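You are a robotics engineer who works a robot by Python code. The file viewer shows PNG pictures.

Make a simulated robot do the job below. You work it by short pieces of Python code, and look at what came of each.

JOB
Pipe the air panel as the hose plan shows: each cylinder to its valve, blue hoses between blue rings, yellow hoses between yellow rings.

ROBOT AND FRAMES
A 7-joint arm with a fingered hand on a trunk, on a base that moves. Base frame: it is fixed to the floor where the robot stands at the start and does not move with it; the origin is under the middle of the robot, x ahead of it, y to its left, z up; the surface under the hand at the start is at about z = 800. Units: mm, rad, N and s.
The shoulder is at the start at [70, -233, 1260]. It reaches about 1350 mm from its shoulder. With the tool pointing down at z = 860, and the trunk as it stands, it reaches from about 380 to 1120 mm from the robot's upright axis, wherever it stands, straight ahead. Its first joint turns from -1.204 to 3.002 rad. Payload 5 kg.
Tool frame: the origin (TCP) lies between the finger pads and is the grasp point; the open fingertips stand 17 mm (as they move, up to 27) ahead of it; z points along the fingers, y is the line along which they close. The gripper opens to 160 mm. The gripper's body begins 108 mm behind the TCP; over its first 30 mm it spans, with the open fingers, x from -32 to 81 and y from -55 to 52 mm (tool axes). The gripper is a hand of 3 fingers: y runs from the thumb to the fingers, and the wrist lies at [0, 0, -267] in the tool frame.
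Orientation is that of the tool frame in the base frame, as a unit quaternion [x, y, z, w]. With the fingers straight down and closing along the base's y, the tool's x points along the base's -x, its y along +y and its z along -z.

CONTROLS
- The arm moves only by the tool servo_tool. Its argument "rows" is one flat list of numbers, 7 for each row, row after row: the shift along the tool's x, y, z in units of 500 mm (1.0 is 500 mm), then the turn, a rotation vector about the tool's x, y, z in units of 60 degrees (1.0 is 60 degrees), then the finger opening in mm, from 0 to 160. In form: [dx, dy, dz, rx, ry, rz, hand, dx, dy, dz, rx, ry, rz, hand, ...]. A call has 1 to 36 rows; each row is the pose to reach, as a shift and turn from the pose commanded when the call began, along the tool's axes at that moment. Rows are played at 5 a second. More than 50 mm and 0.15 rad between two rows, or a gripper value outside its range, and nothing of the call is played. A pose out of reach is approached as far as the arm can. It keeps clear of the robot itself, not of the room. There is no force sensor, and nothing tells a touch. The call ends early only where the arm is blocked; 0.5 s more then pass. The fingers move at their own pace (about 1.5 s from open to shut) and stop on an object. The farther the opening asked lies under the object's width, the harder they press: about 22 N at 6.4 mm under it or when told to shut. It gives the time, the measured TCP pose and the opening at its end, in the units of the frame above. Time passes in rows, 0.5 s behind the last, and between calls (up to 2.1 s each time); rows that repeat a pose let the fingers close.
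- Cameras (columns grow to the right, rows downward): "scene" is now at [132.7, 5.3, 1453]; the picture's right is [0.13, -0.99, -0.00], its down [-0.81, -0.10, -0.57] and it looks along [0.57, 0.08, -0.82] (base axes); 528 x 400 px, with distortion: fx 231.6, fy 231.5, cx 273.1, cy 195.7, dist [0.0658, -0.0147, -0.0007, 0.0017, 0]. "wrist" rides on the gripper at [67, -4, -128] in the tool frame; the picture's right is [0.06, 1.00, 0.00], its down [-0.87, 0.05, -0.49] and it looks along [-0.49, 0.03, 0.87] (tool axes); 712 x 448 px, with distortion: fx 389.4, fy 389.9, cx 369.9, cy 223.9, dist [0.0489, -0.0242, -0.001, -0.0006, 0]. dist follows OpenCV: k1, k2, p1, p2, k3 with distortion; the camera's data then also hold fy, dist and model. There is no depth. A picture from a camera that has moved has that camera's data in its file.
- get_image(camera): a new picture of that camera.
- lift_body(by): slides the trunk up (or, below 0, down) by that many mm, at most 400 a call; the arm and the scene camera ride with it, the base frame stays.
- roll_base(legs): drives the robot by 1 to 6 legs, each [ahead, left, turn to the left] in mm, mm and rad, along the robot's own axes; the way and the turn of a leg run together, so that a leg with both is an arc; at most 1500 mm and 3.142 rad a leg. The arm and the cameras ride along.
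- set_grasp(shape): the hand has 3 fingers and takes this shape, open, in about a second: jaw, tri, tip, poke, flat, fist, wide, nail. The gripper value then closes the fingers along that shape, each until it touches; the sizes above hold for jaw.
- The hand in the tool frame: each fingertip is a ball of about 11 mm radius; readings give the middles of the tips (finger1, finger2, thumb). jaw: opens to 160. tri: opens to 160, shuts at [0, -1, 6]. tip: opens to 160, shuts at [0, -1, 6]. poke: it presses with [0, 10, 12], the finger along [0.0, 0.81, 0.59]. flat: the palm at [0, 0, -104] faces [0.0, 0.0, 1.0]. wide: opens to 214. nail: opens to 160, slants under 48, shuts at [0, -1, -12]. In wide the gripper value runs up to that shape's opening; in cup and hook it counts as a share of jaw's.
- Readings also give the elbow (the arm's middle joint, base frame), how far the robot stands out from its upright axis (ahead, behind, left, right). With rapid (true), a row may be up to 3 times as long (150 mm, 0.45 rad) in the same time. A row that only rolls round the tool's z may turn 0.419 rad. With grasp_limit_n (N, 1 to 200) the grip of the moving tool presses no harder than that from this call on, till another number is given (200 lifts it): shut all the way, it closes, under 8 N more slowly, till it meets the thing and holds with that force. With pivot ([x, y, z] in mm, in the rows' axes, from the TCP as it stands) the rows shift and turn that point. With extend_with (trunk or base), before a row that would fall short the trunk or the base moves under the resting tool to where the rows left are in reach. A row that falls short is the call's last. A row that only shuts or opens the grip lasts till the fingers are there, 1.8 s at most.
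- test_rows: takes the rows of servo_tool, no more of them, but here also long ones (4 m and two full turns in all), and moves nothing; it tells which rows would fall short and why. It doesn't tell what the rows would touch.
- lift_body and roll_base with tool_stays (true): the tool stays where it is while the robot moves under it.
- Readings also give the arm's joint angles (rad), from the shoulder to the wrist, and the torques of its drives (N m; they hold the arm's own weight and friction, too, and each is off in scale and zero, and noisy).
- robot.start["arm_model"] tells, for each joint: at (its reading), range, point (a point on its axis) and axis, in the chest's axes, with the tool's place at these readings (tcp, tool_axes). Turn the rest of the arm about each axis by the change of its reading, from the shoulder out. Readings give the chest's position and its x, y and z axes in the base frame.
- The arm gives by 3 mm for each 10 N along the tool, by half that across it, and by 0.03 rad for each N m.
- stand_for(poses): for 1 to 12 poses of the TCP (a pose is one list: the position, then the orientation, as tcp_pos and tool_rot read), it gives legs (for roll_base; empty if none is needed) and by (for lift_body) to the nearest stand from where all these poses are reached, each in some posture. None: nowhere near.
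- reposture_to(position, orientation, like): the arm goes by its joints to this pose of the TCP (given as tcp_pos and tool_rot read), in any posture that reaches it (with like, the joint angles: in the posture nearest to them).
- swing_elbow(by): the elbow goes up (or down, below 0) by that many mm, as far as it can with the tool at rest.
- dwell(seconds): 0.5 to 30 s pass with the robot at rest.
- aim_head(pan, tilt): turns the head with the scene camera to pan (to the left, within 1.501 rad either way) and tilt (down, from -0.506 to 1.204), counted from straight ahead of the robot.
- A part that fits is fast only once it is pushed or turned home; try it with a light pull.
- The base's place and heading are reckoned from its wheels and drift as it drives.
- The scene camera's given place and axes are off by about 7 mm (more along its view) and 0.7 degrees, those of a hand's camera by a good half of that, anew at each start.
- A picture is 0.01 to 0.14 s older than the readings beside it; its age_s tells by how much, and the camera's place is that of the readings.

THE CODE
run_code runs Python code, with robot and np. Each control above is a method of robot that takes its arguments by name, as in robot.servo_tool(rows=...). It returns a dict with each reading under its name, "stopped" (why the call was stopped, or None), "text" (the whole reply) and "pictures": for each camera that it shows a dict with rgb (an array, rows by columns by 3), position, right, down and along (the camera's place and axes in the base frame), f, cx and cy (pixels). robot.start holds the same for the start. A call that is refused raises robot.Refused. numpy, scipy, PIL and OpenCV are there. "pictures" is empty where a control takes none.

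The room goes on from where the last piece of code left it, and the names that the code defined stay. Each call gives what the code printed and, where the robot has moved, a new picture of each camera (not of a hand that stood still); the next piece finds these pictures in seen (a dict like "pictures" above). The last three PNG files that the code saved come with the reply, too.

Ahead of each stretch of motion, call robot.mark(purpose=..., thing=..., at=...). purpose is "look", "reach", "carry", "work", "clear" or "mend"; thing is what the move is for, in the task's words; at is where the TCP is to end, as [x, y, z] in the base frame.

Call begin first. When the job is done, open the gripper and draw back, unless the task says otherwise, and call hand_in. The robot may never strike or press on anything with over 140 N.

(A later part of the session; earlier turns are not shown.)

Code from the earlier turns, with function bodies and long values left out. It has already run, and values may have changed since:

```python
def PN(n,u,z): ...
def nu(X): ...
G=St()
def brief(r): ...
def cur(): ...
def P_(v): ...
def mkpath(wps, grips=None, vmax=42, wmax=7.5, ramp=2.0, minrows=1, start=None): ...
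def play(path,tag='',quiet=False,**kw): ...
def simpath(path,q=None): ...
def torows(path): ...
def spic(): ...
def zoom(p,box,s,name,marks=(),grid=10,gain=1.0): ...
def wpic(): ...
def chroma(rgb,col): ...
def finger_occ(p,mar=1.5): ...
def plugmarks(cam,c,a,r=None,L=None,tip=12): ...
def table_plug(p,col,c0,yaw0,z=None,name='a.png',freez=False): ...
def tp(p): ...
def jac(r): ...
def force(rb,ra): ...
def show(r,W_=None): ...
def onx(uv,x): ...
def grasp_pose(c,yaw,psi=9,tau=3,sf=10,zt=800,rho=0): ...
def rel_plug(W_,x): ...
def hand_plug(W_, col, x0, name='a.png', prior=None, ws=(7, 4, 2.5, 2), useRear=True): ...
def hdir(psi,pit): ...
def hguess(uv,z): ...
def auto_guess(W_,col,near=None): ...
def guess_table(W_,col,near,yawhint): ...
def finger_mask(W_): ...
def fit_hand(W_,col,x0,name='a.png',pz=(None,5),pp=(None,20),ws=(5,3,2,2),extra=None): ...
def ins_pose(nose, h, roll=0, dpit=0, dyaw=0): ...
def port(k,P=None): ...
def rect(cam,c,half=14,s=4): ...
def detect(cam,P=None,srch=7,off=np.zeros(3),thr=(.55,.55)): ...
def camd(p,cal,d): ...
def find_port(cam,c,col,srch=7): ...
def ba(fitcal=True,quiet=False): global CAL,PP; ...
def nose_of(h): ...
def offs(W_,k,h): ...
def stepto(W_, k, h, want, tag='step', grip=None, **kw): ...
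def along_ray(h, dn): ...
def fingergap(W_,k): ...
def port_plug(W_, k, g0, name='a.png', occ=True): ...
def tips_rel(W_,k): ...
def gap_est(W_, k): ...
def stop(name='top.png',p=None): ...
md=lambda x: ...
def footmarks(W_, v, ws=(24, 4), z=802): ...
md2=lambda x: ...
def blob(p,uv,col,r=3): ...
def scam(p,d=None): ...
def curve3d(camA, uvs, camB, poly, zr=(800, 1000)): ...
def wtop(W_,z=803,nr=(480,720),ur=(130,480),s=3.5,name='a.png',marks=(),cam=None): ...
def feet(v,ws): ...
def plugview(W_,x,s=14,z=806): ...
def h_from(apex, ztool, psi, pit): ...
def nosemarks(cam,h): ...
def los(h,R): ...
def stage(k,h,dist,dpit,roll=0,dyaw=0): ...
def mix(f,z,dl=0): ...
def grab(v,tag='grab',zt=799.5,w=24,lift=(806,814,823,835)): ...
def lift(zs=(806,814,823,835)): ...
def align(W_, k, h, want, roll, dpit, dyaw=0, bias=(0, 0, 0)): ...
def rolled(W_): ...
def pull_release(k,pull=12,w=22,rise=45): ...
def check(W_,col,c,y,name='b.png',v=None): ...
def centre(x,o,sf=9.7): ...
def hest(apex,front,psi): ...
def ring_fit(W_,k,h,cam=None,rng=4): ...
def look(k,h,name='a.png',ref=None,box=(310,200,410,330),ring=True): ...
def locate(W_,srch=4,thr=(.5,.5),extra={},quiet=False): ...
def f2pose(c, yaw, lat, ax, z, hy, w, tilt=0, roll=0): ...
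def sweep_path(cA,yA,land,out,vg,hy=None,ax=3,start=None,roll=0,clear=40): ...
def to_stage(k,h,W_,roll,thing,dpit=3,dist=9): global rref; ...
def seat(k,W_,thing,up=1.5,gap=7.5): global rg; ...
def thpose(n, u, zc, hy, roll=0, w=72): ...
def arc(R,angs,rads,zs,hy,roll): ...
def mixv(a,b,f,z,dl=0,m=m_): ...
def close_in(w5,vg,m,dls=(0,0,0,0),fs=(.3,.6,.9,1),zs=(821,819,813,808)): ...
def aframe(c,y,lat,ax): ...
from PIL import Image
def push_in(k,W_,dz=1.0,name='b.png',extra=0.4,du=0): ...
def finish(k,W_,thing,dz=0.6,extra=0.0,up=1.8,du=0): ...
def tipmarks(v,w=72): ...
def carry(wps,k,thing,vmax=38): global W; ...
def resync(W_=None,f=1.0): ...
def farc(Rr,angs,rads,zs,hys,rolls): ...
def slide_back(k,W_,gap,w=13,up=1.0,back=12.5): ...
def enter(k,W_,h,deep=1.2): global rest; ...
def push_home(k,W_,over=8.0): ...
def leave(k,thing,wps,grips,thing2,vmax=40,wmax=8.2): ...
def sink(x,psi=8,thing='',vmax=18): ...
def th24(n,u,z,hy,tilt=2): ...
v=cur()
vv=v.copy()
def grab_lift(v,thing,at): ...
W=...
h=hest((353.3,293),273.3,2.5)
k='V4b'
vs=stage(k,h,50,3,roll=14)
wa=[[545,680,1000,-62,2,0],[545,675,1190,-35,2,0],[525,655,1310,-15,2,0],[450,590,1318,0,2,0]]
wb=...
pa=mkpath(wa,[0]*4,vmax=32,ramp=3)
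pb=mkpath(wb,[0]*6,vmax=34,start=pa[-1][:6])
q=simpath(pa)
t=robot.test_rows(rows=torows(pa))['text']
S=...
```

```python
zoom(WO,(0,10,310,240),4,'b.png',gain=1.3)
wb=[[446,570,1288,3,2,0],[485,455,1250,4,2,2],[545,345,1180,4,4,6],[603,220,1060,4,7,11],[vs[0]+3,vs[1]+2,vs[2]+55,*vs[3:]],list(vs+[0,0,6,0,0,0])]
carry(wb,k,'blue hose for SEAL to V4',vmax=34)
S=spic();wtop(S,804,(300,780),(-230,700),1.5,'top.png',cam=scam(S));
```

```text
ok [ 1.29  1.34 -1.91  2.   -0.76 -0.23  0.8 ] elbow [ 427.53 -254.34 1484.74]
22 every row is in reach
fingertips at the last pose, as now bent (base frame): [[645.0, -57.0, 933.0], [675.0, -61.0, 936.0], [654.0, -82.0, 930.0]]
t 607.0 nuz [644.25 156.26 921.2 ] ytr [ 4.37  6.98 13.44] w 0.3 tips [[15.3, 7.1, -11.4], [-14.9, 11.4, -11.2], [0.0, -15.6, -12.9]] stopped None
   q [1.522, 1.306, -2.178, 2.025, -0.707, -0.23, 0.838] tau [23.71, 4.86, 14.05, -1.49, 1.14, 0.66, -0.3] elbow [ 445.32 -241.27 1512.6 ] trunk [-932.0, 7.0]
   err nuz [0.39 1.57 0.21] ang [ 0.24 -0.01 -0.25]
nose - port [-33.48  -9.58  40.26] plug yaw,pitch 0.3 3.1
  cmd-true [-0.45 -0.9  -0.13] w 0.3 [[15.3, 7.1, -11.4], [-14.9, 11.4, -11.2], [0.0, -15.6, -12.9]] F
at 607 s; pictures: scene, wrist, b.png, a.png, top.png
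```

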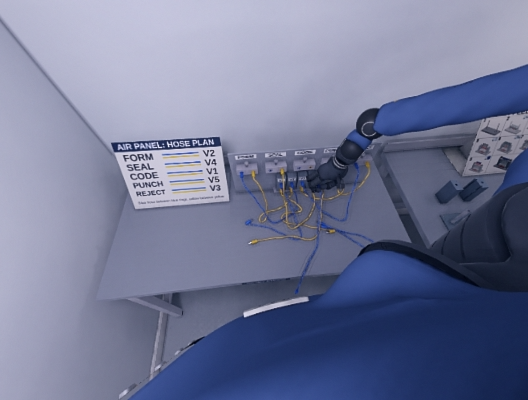

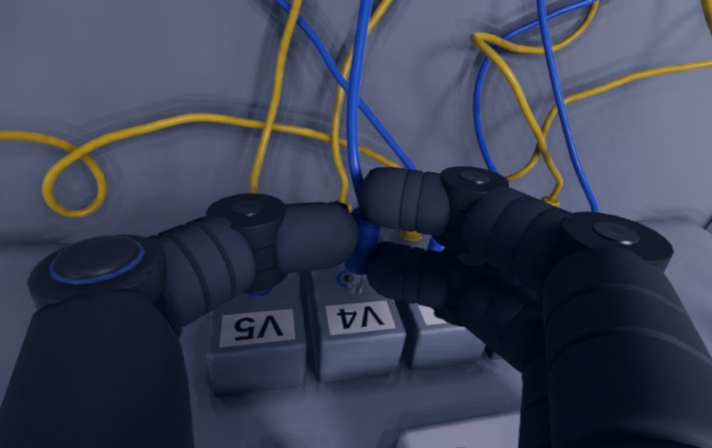

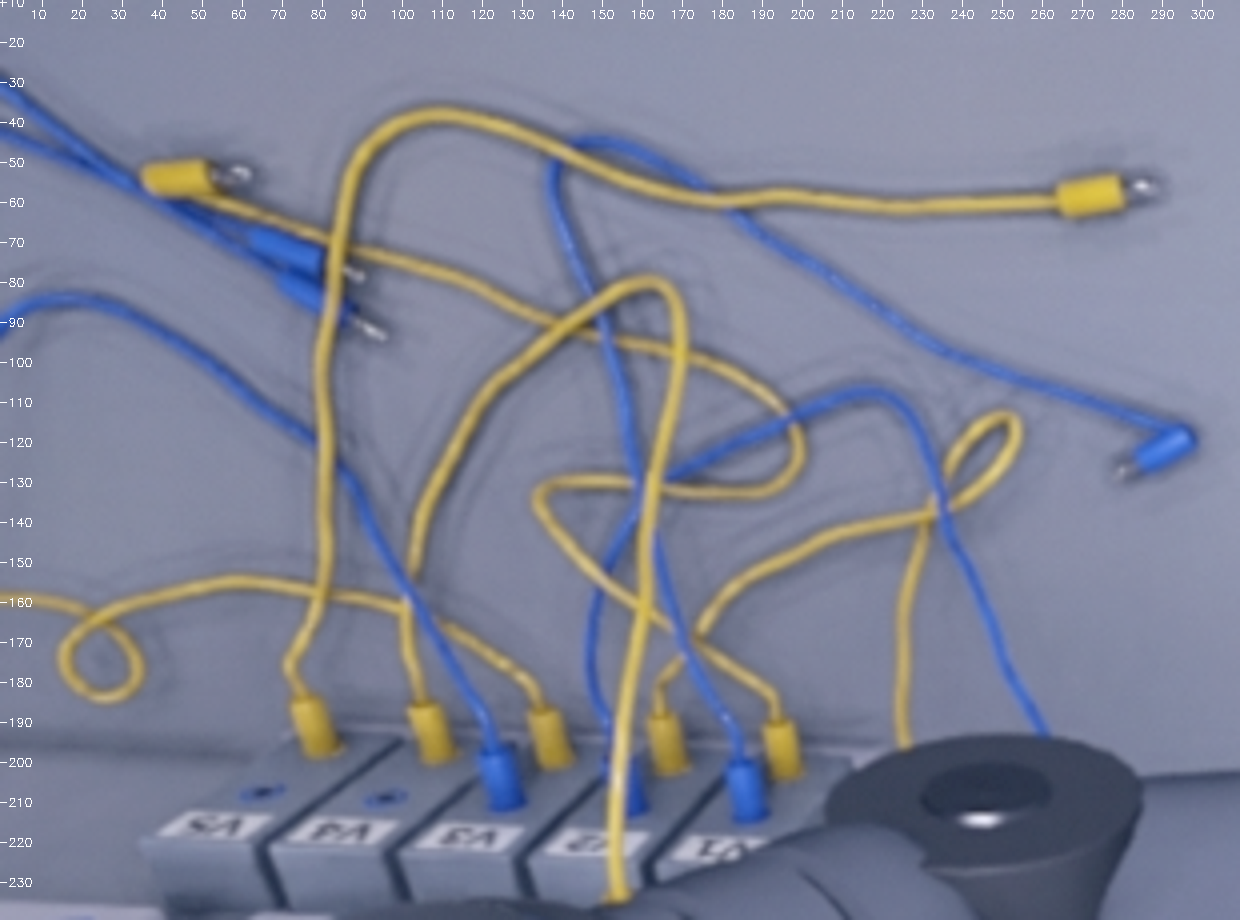

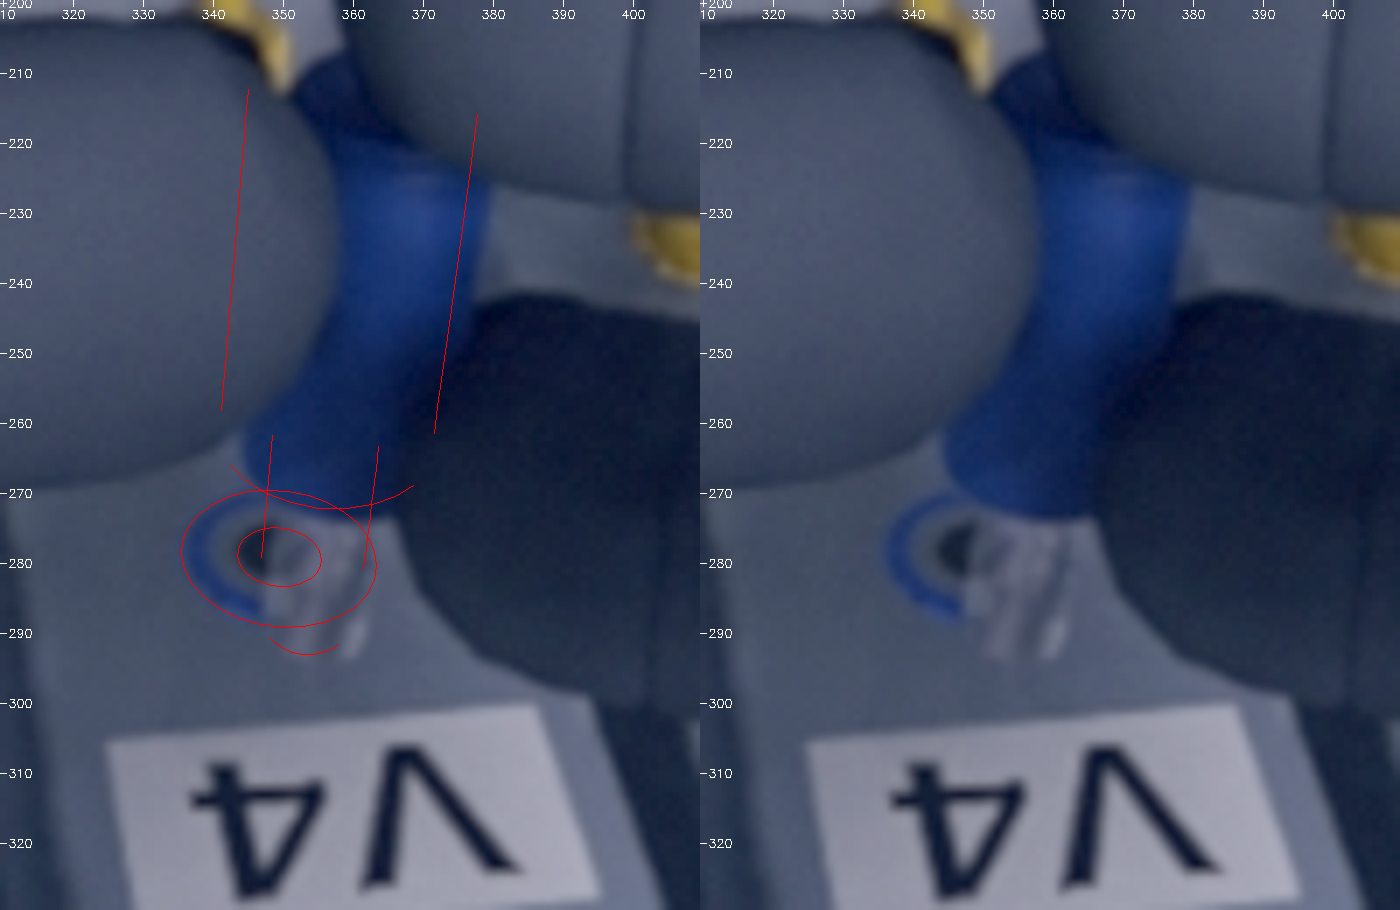

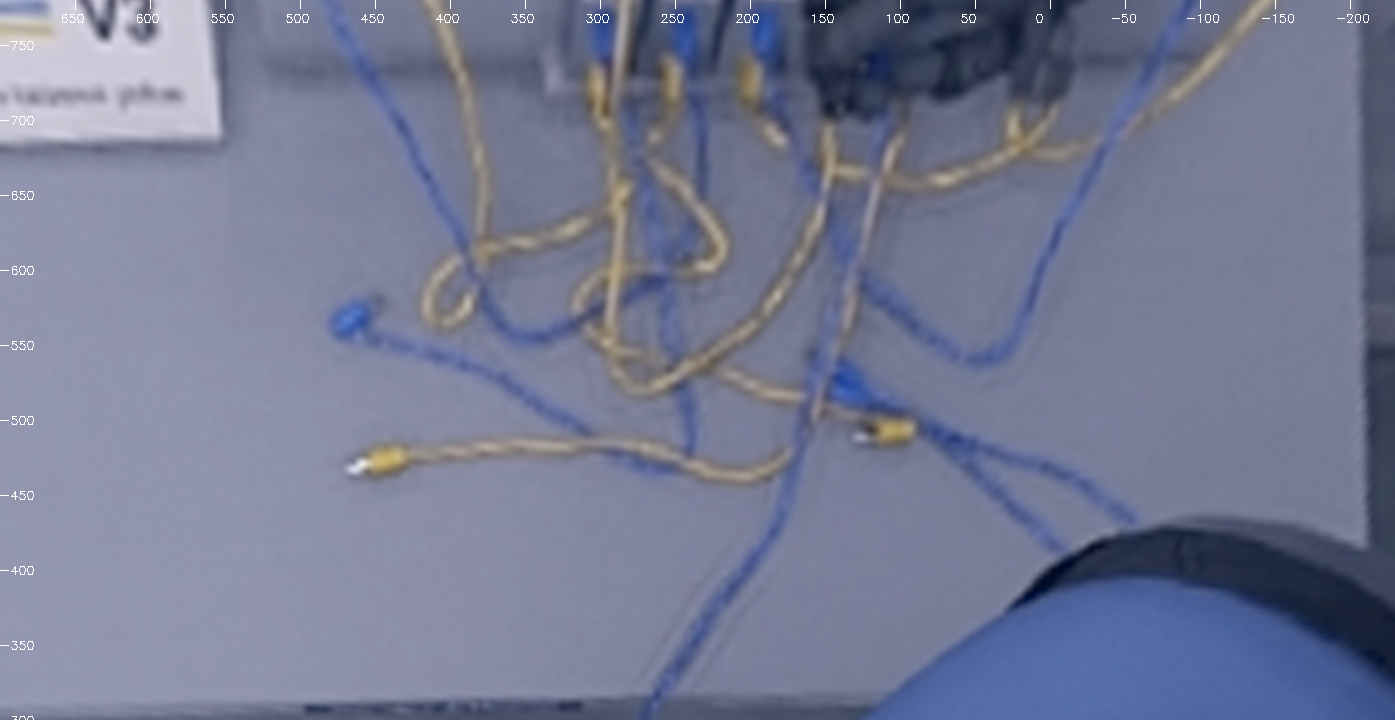

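```python
zoom(S,(260,230,350,310),9,'b.png',gain=1.3)
wa=[[vs[0]-5,vs[1]+5,vs[2]+60,4,7,12],[612,230,1080,20,6,8],[575,380,1220,50,3,3],[515,530,1295,78,2,0],[455,615,1312,92,2,0]]
pa=mkpath(wa,[0]*5,vmax=30,ramp=3);print(len(pa));q=simpath(pa)
t=robot.test_rows(rows=torows(pa))['text'];print(t[:100])
if t.startswith('every'):
    robot.mark(purpose='mend',thing='blue hose for SEAL: bring its far plug back on the table',at=list(P_(wa[-1])))
    play(pa,'lift again')
    S=spic();zoom(S,(130,130,400,300),5,'a.png',gain=1.3)
```

```text
26
  ok [ 2.09  0.32 -1.85  2.22 -1.16  0.31  0.63] elbow [ 602.17  218.41 1802.83]
every row is in reach
fingertips at the last pose, as now bent (base frame): [[618.0, 421.0, 1321.0]
t 612.8 nuz [ 451.64  615.99 1311.9 ] ytr [92.2   2.15 -0.17] w 0.2 tips [[14.9, 6.1, -11.4], [-14.9, 11.4, -11.2], [0.0, -15.6, -12.9]] stopped None
   q [2.058, 0.328, -1.798, 2.236, -1.21, 0.295, 0.641] tau [38.86, 3.99, 17.26, -12.23, 0.4, 0.37, -0.4] elbow [ 611.37  223.91 1791.2 ] trunk [-932.0, 7.0]
   err nuz [-3.36  0.99 -0.1 ] ang [ 0.2   0.15 -0.17]
at 614 s; pictures: scene, wrist, b.png, a.png
```

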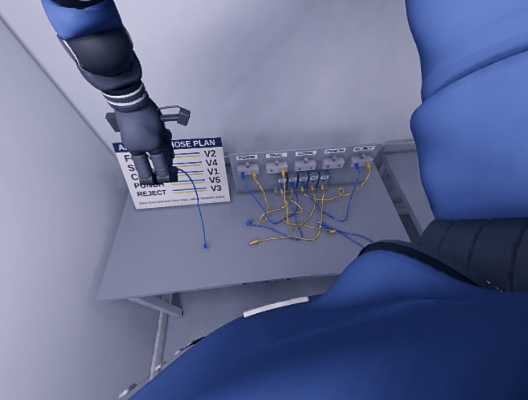

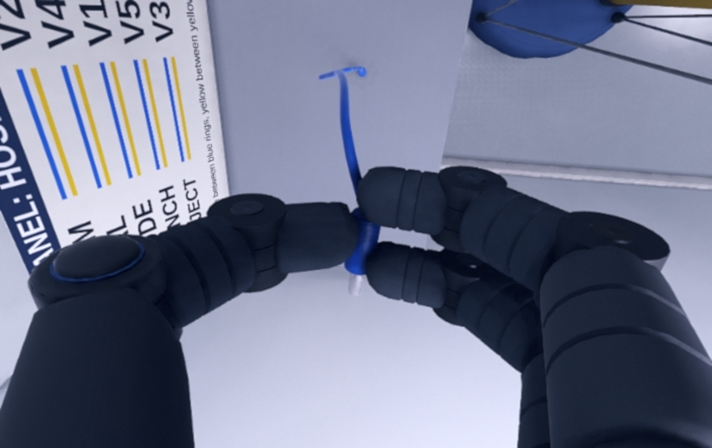

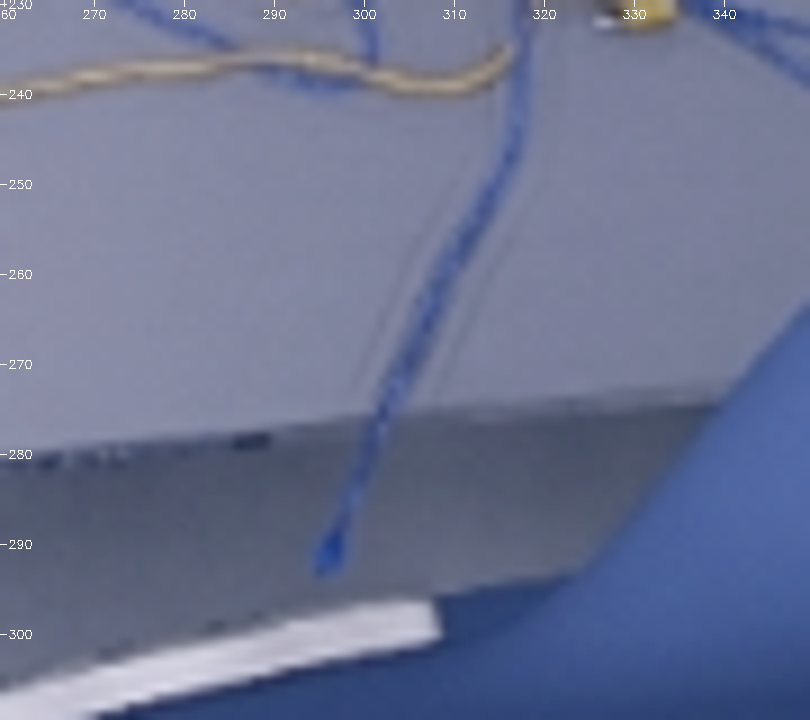

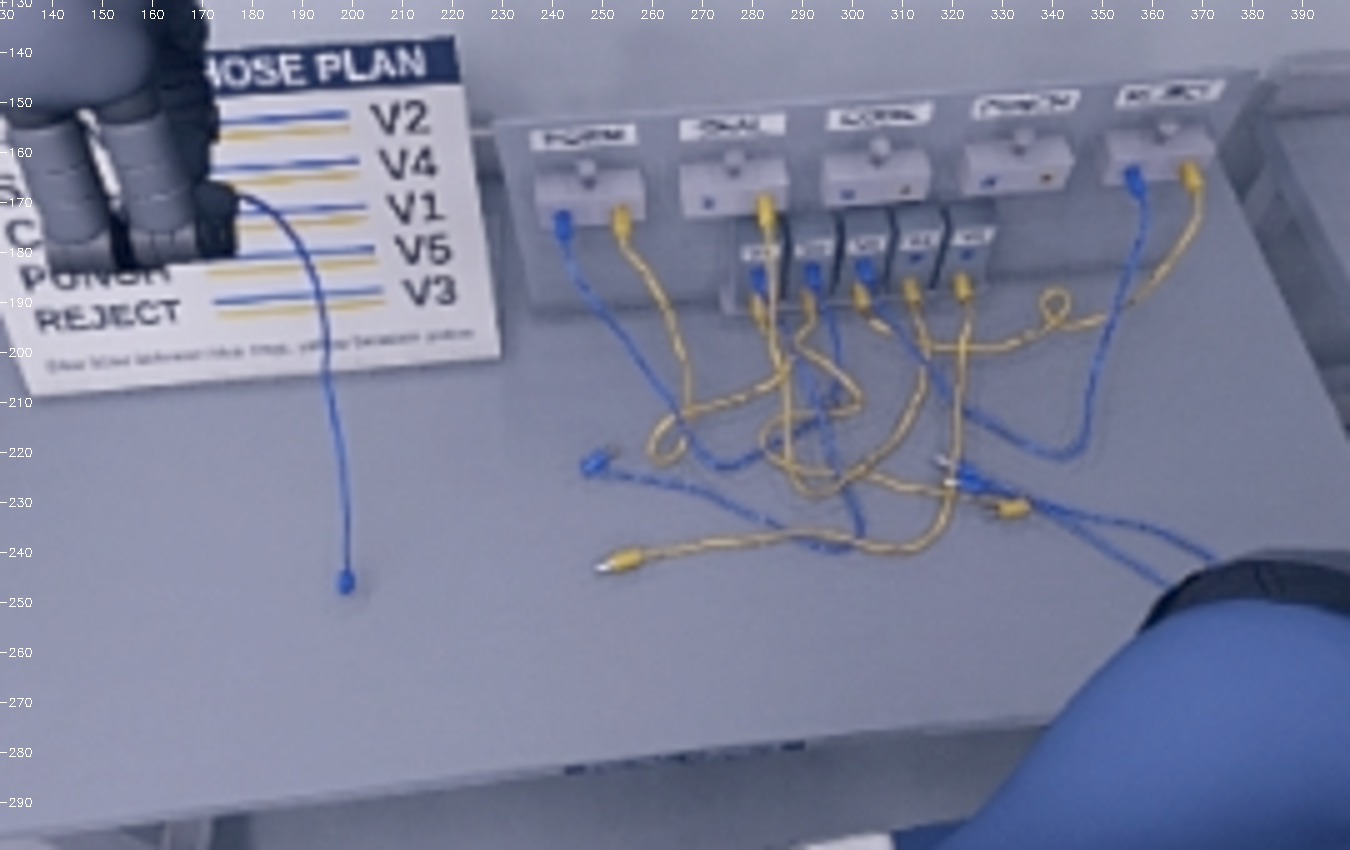

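```python
wb=[[450,585,1287,90,2,0],[480,460,1250,78,3,2],[535,345,1175,58,5,5],[595,235,1030,35,7,9]]
p=mkpath(wb,[0]*4,vmax=32);simpath(p);t=robot.test_rows(rows=torows(p))['text'];print(len(p),t[:60])
if t.startswith('every'):
    robot.mark(purpose='carry',thing='blue hose for SEAL to V4',at=list(P_(vs)))
    play(p,'carry')
    S=spic();wtop(S,804,(300,780),(-230,700),1.5,'top.png',cam=scam(S));
```

```text
ok [ 1.55  1.25 -1.96  2.19 -1.04 -0.18  0.6 ] elbow [ 472.98 -219.34 1525.84]
19 every row is in reach
fingertips at the last pose, as now be
t 621.0 nuz [ 593.5   233.57 1029.4 ] ytr [35.64  6.71  8.66] w 0.2 tips [[15.1, 5.5, -12.3], [-14.9, 11.4, -11.2], [0.0, -15.6, -12.9]] stopped None
   q [1.737, 1.21, -2.168, 2.222, -0.991, -0.171, 0.637] tau [27.81, -2.65, 15.31, -1.09, 0.92, 0.33, -0.32] elbow [ 487.11 -204.69 1553.9 ] trunk [-932.0, 7.0]
   err nuz [-1.5  -1.43 -0.6 ] ang [ 0.64 -0.29 -0.34]
at 622 s; pictures: scene, wrist, top.png
```

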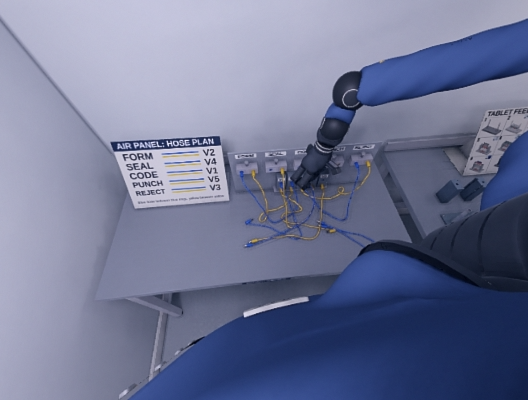

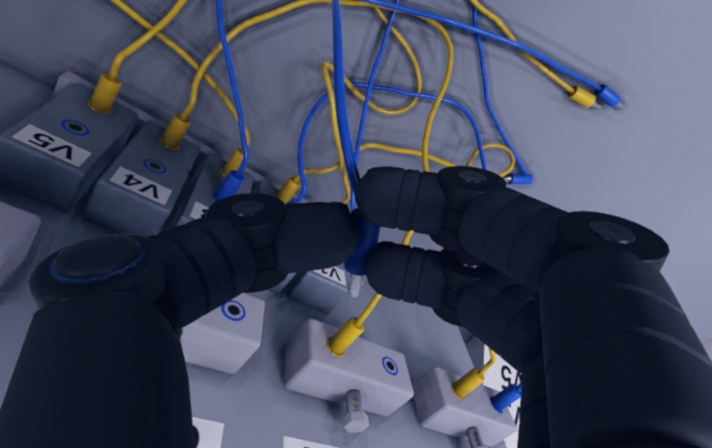

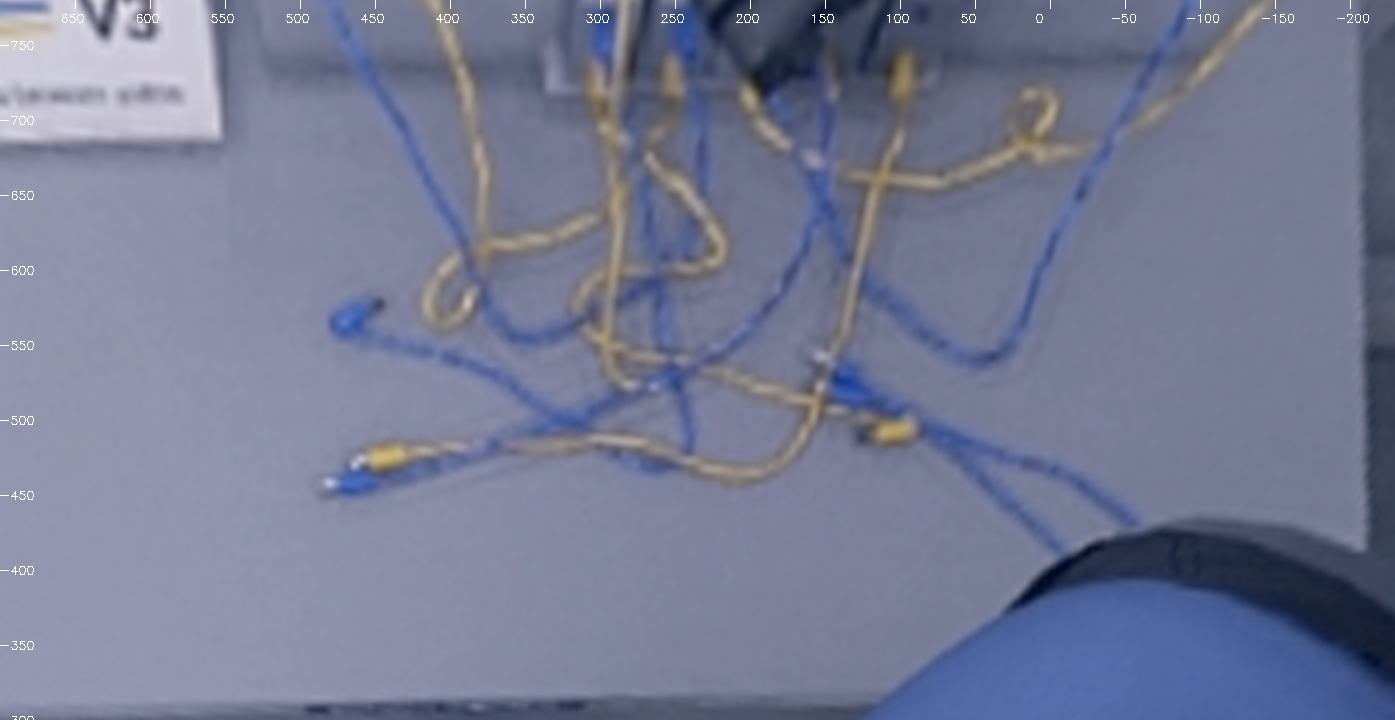

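```python
wb=[[622,185,975,22,7,12],[vs[0],vs[1]+2,vs[2]+25,10,*vs[4:]],list(vs)]
carry(wb,k,'blue hose for SEAL to V4',vmax=24)
S=spic();wtop(S,804,(300,780),(-230,700),1.5,'top.png',cam=scam(S));
```

```text
ok [ 1.27  1.33 -1.89  2.01 -0.77 -0.24  0.8 ] elbow [ 429.06 -258.02 1474.6 ]
9 every row is in reach
fingertips at the last pose, as now bent (base frame): [[645.0, -58.0, 926.0], [675.0, -61.0, 930.0], [654.0, -82.0, 924.0]]
t 627.2 nuz [643.83 156.86 915.5 ] ytr [ 4.49  6.96 13.66] w 0.2 tips [[15.1, 5.5, -12.3], [-14.9, 11.4, -11.2], [0.0, -15.6, -12.9]] stopped None
   q [1.522, 1.312, -2.164, 2.028, -0.719, -0.222, 0.838] tau [23.92, 3.86, 15.66, -1.51, 1.18, 0.59, -0.18] elbow [ 440.78 -244.65 1499.  ] trunk [-927.0, 13.0]
   err nuz [-0.03  2.16  0.51] ang [ 0.37 -0.02 -0.03]
locate ['V5b'] [-0.25  0.16 -0.29  0.09  0.17  0.02] rms 0.15
locate ['V5b'] [-0.25  0.16 -0.29  0.09  0.17  0.02] rms 0.15
nose - port [-33.37  -8.97  36.17] plug yaw,pitch 0.4 2.9
  cmd-true [-0.52 -1.46 -2.16] w 0.2 [[15.1, 5.5, -12.3], [-14.9, 11.4, -11.2], [0.0, -15.6, -12.9]] F
at 629 s; pictures: scene, wrist, a.png, top.png
```

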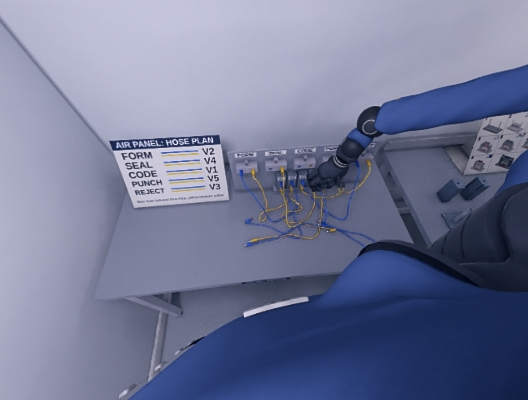

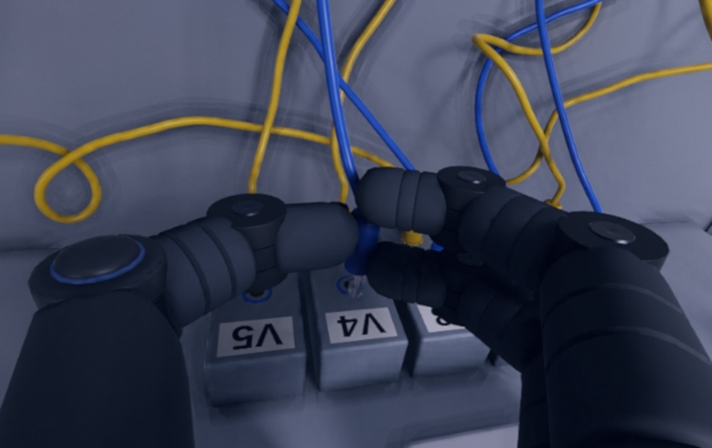

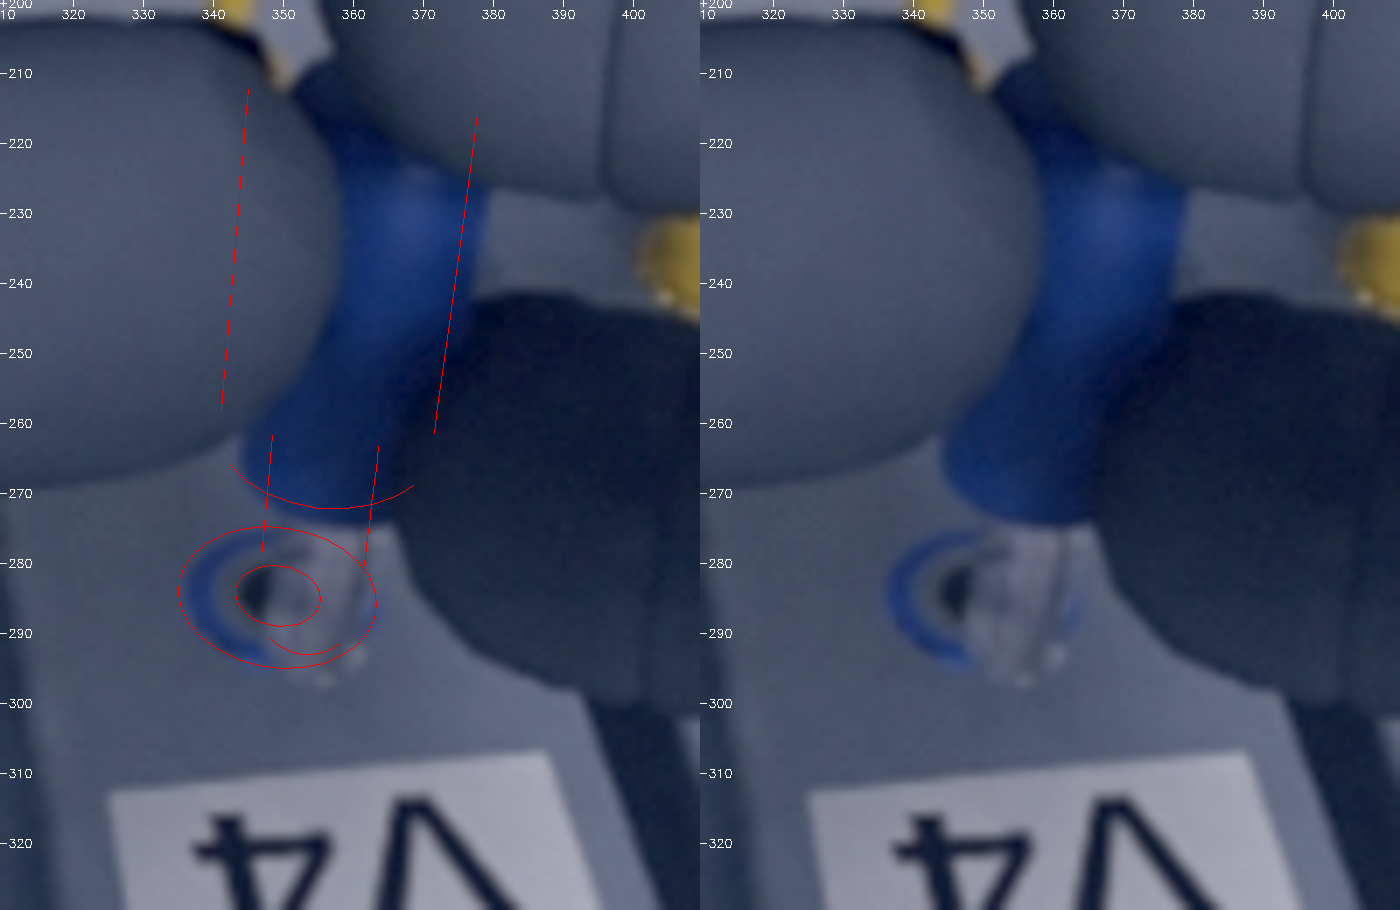

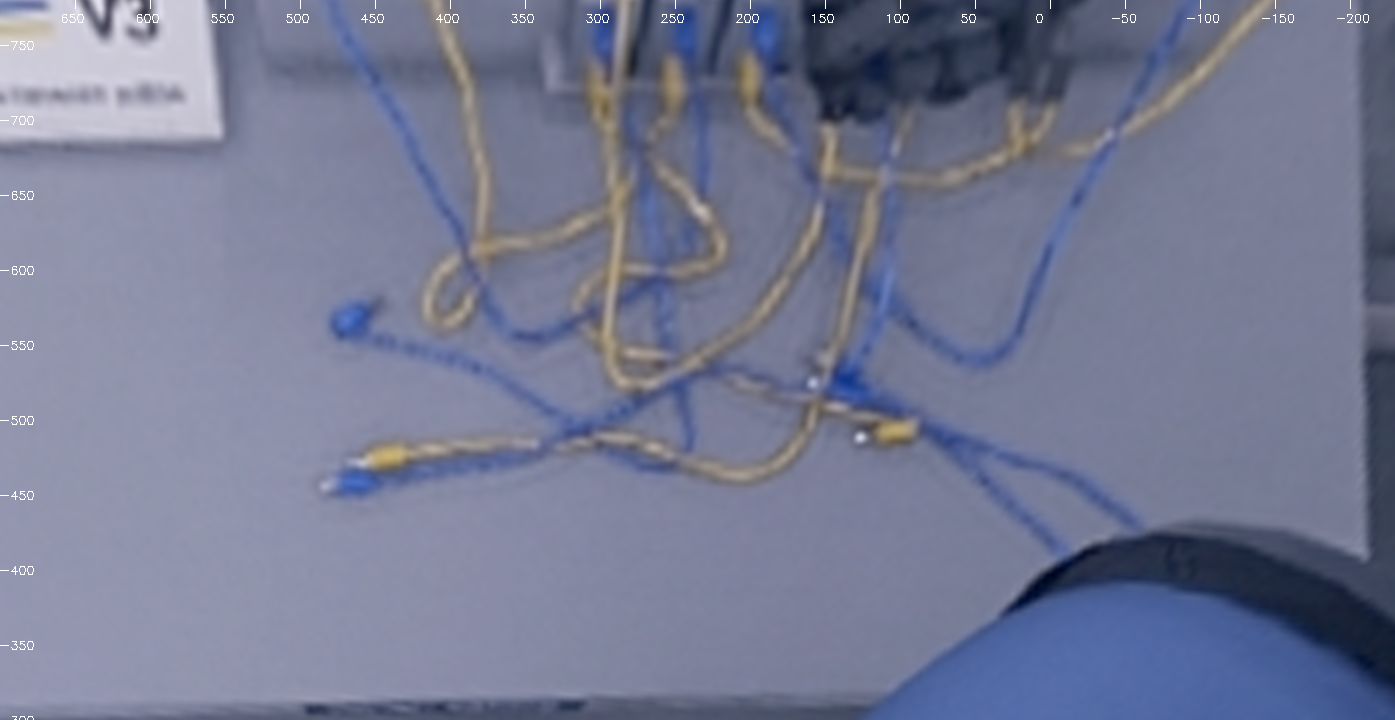

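```python
h=hest((354.5,296.6),274.7,2.8);print(h)
W=to_stage(k,h,W,14,'blue hose for SEAL to V4',dpit=3)
```

```text
[-5.81 -2.08 -5.81  2.8  -0.24]
locate ['V5b'] [ 0.14 -0.52  0.31 -0.16 -0.11 -0.09] rms 0.22
  ring shift [-0.6 -0.2] score 31.3 n 54
nose - port [-4.73 -1.31  6.25] plug yaw,pitch 0.2 3.1
  cmd-true [-1.19 -1.03 -0.93] w 0.2 [[15.1, 5.5, -12.3], [-14.9, 11.4, -11.2], [0.0, -15.6, -12.9]] F
at 632 s; pictures: scene, wrist, a.png
```

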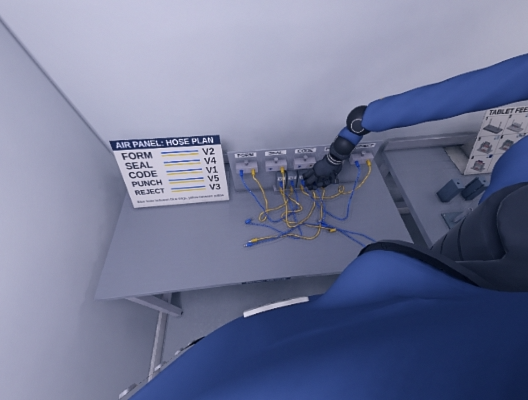

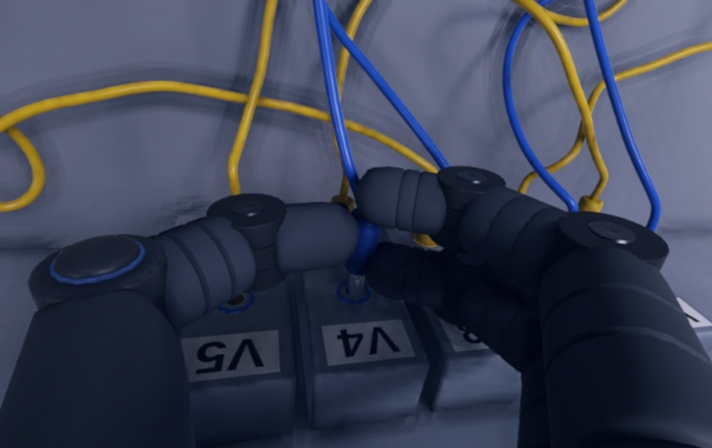

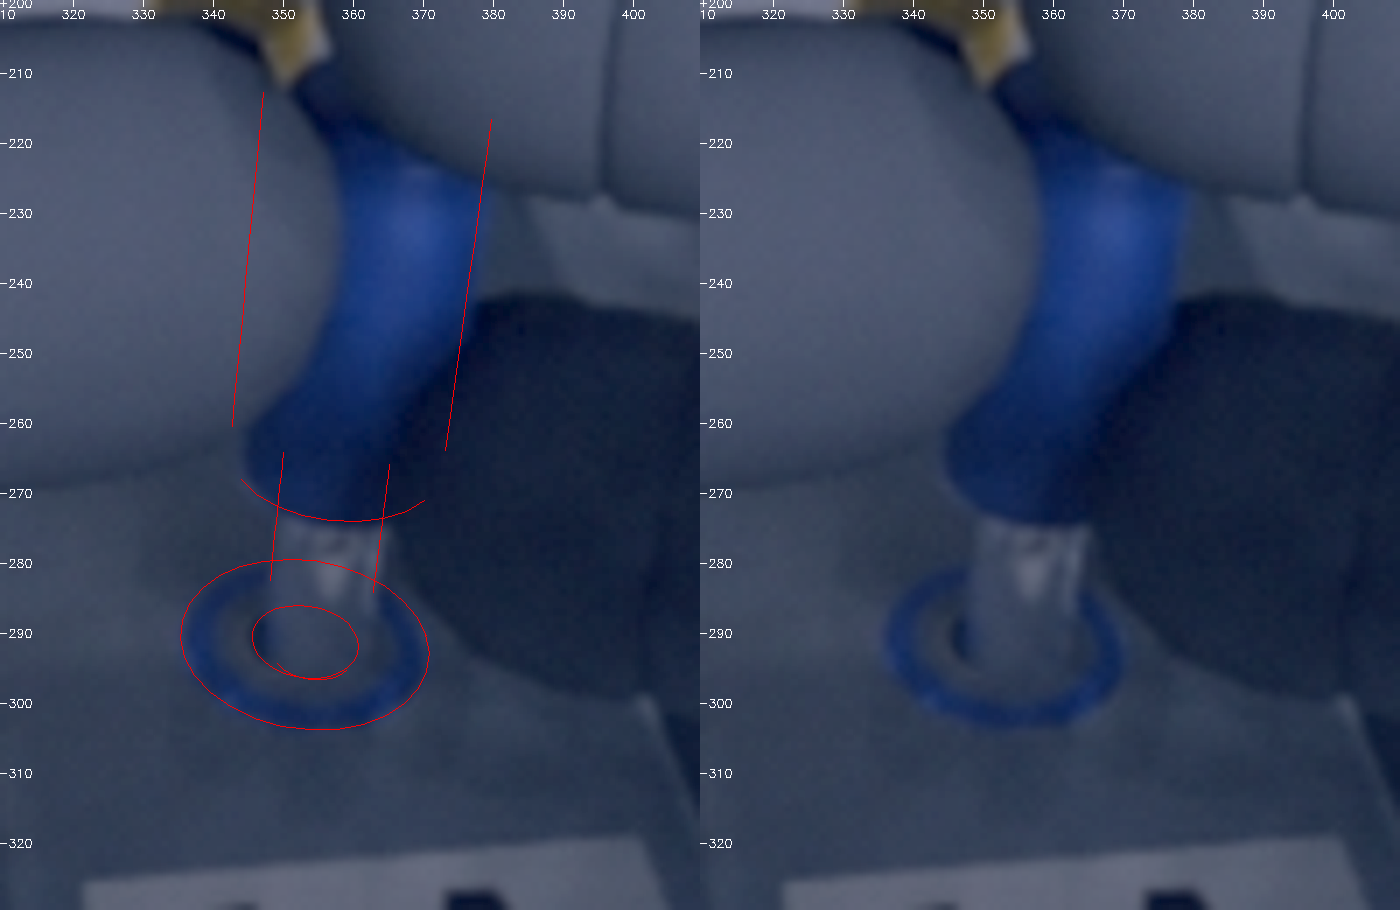

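```python
h=hest((354.9,296.6),274.7,2.5)
W=enter(k,W,h,deep=0.3)
```

```text
ring shift [-0.8  1.8] score 24.8 n 39
nose - port [ 0.55 -0.77  0.43] plug yaw,pitch 0.5 3.2
  cmd-true [-0.54 -0.17 -1.58] w 0.2 [[15.1, 5.5, -12.3], [-14.9, 11.4, -11.2], [0.0, -15.6, -12.9]] F [ 1.5   0.82 -1.59]
  tips to face [37.0, 7.5, 19.3]
at 636 s; pictures: scene, wrist, a.png
```

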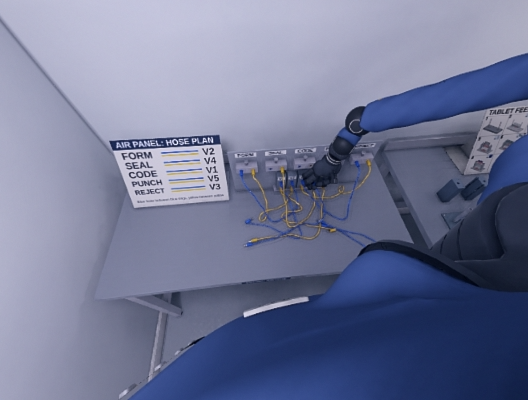

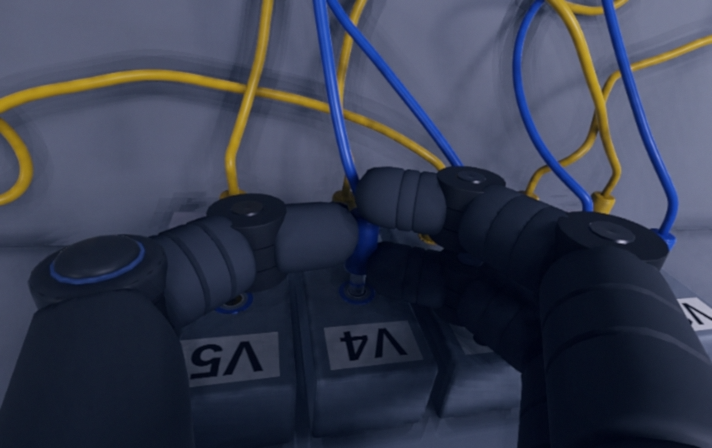

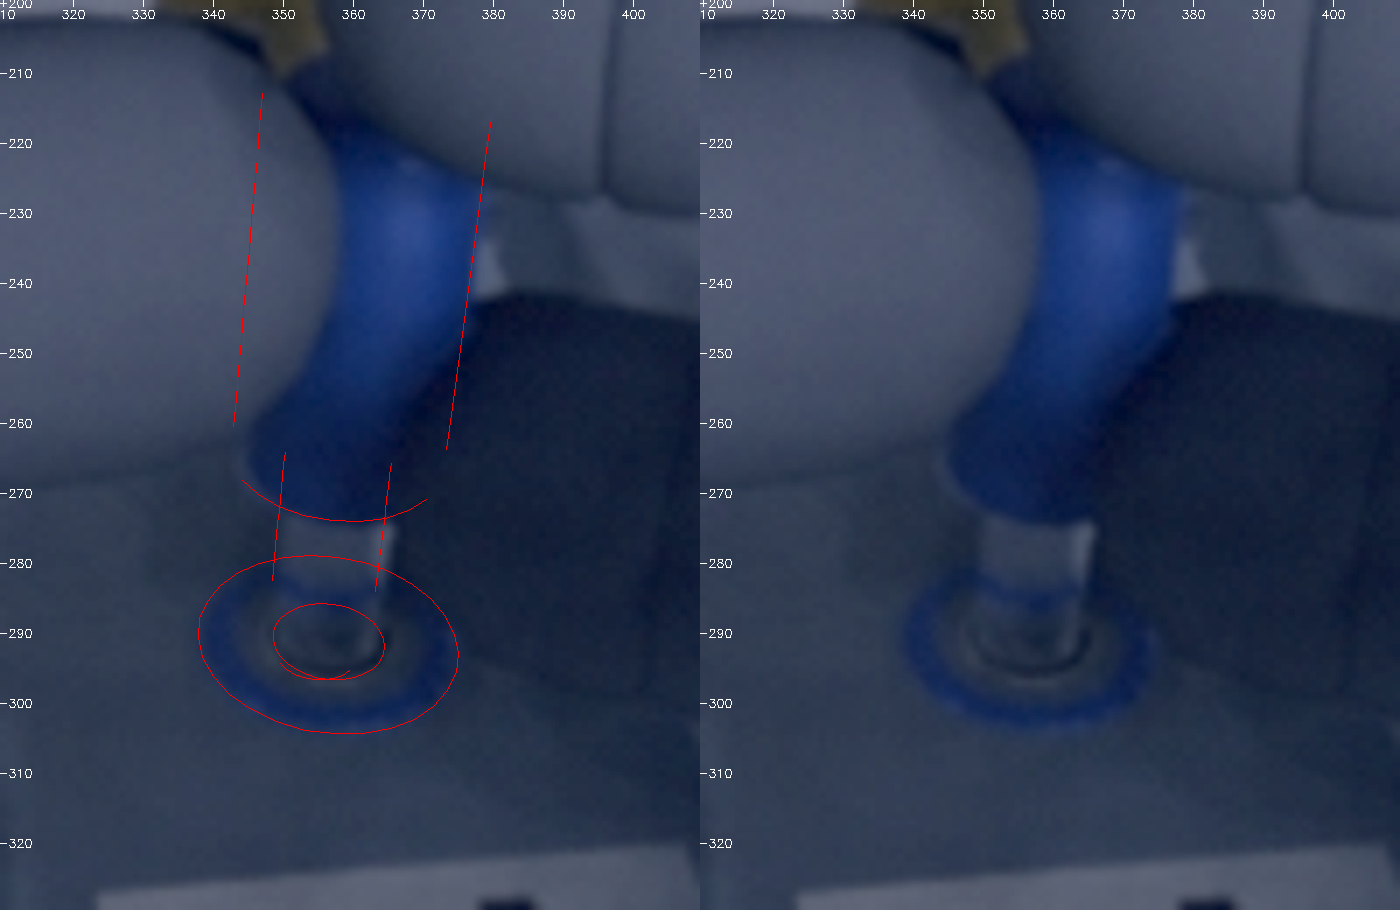

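```python
W=finish(k,W,'blue hose for SEAL at V4',dz=0.3,extra=0.5,du=0.5)
```

```text
tips rel port [[-47.1, 3.0, 5.8], [-17.6, 11.0, 7.9], [-30.4, -16.6, 2.4]]
push in 9.4
  ring shift [-0.6 -1. ] score 18.8 n 22
nose - port [ 7.86  0.8  -0.8 ] plug yaw,pitch 0.5 3.2
  cmd-true [ 1.59 -1.31 -0.05] w 0.2 [[15.1, 5.5, -12.3], [-14.9, 11.4, -11.2], [0.0, -15.6, -12.9]] F [-8.08 -0.45  1.56]
gap -1.3
  tips rel port [[-39.8, 4.6, 4.5], [-10.3, 12.6, 6.7], [-23.1, -15.0, 1.1]]
  tips rel port [[-39.8, 4.6, 4.5], [-10.3, 12.6, 6.7], [-23.1, -15.0, 1.1]]
hole px [355.5 279.5] sleeve front 271
  tips rel port [[-39.8, 4.6, 4.5], [-10.3, 12.6, 6.7], [-23.1, -15.0, 1.1]]
slide -22.1 -1.6 -3.8 yaw 0.0 spring 2.1
locate ['V5b'] [-0.61 -0.12 -0.52  0.02  0.25 -0.09] rms 0.25
locate ['V5b'] [-0.61 -0.12 -0.52  0.02  0.25 -0.09] rms 0.25
nose - port [-10.96  -0.05  -5.03] plug yaw,pitch 0.7 3.2
  cmd-true [-1.71 -1.08  0.12] w 12.7 [[14.7, 16.5, -11.1], [-14.9, 17.4, -12.1], [-0.2, -18.5, -13.8]] F [ 1.39  2.45 -3.88]
V4b gap [ 7.22 -0.25 -2.6   0.18 -1.52] rms 1.31 n 31
  tips rel port [[-59.1, 14.6, 1.7], [-29.7, 17.3, 4.7], [-41.5, -18.9, -2.9]]
  tips rel port [[-59.1, 14.6, 1.7], [-29.7, 17.3, 4.7], [-41.5, -18.9, -2.9]]
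push 15.1
locate ['V5b'] [ 0.08  0.22 -0.02  0.06 -0.02  0.06] rms 0.07
locate ['V5b'] [ 0.08  0.22 -0.02  0.06 -0.02  0.06] rms 0.07
nose - port [-0.23 -0.49 -3.93] plug yaw,pitch 0.6 3.1
  cmd-true [ 2.66 -0.73 -0.74] w 0.1 [[15.5, 6.2, -11.1], [-15.0, 12.8, -12.0], [0.1, -9.5, -14.1]] F [-13.13  -3.06   4.33]
-1.4
  tips rel port [[-48.3, 4.2, 0.4], [-18.5, 12.4, 4.7], [-31.8, -10.7, 0.6]]
at 641 s; pictures: scene, wrist, c.png, b.png, a.png
```

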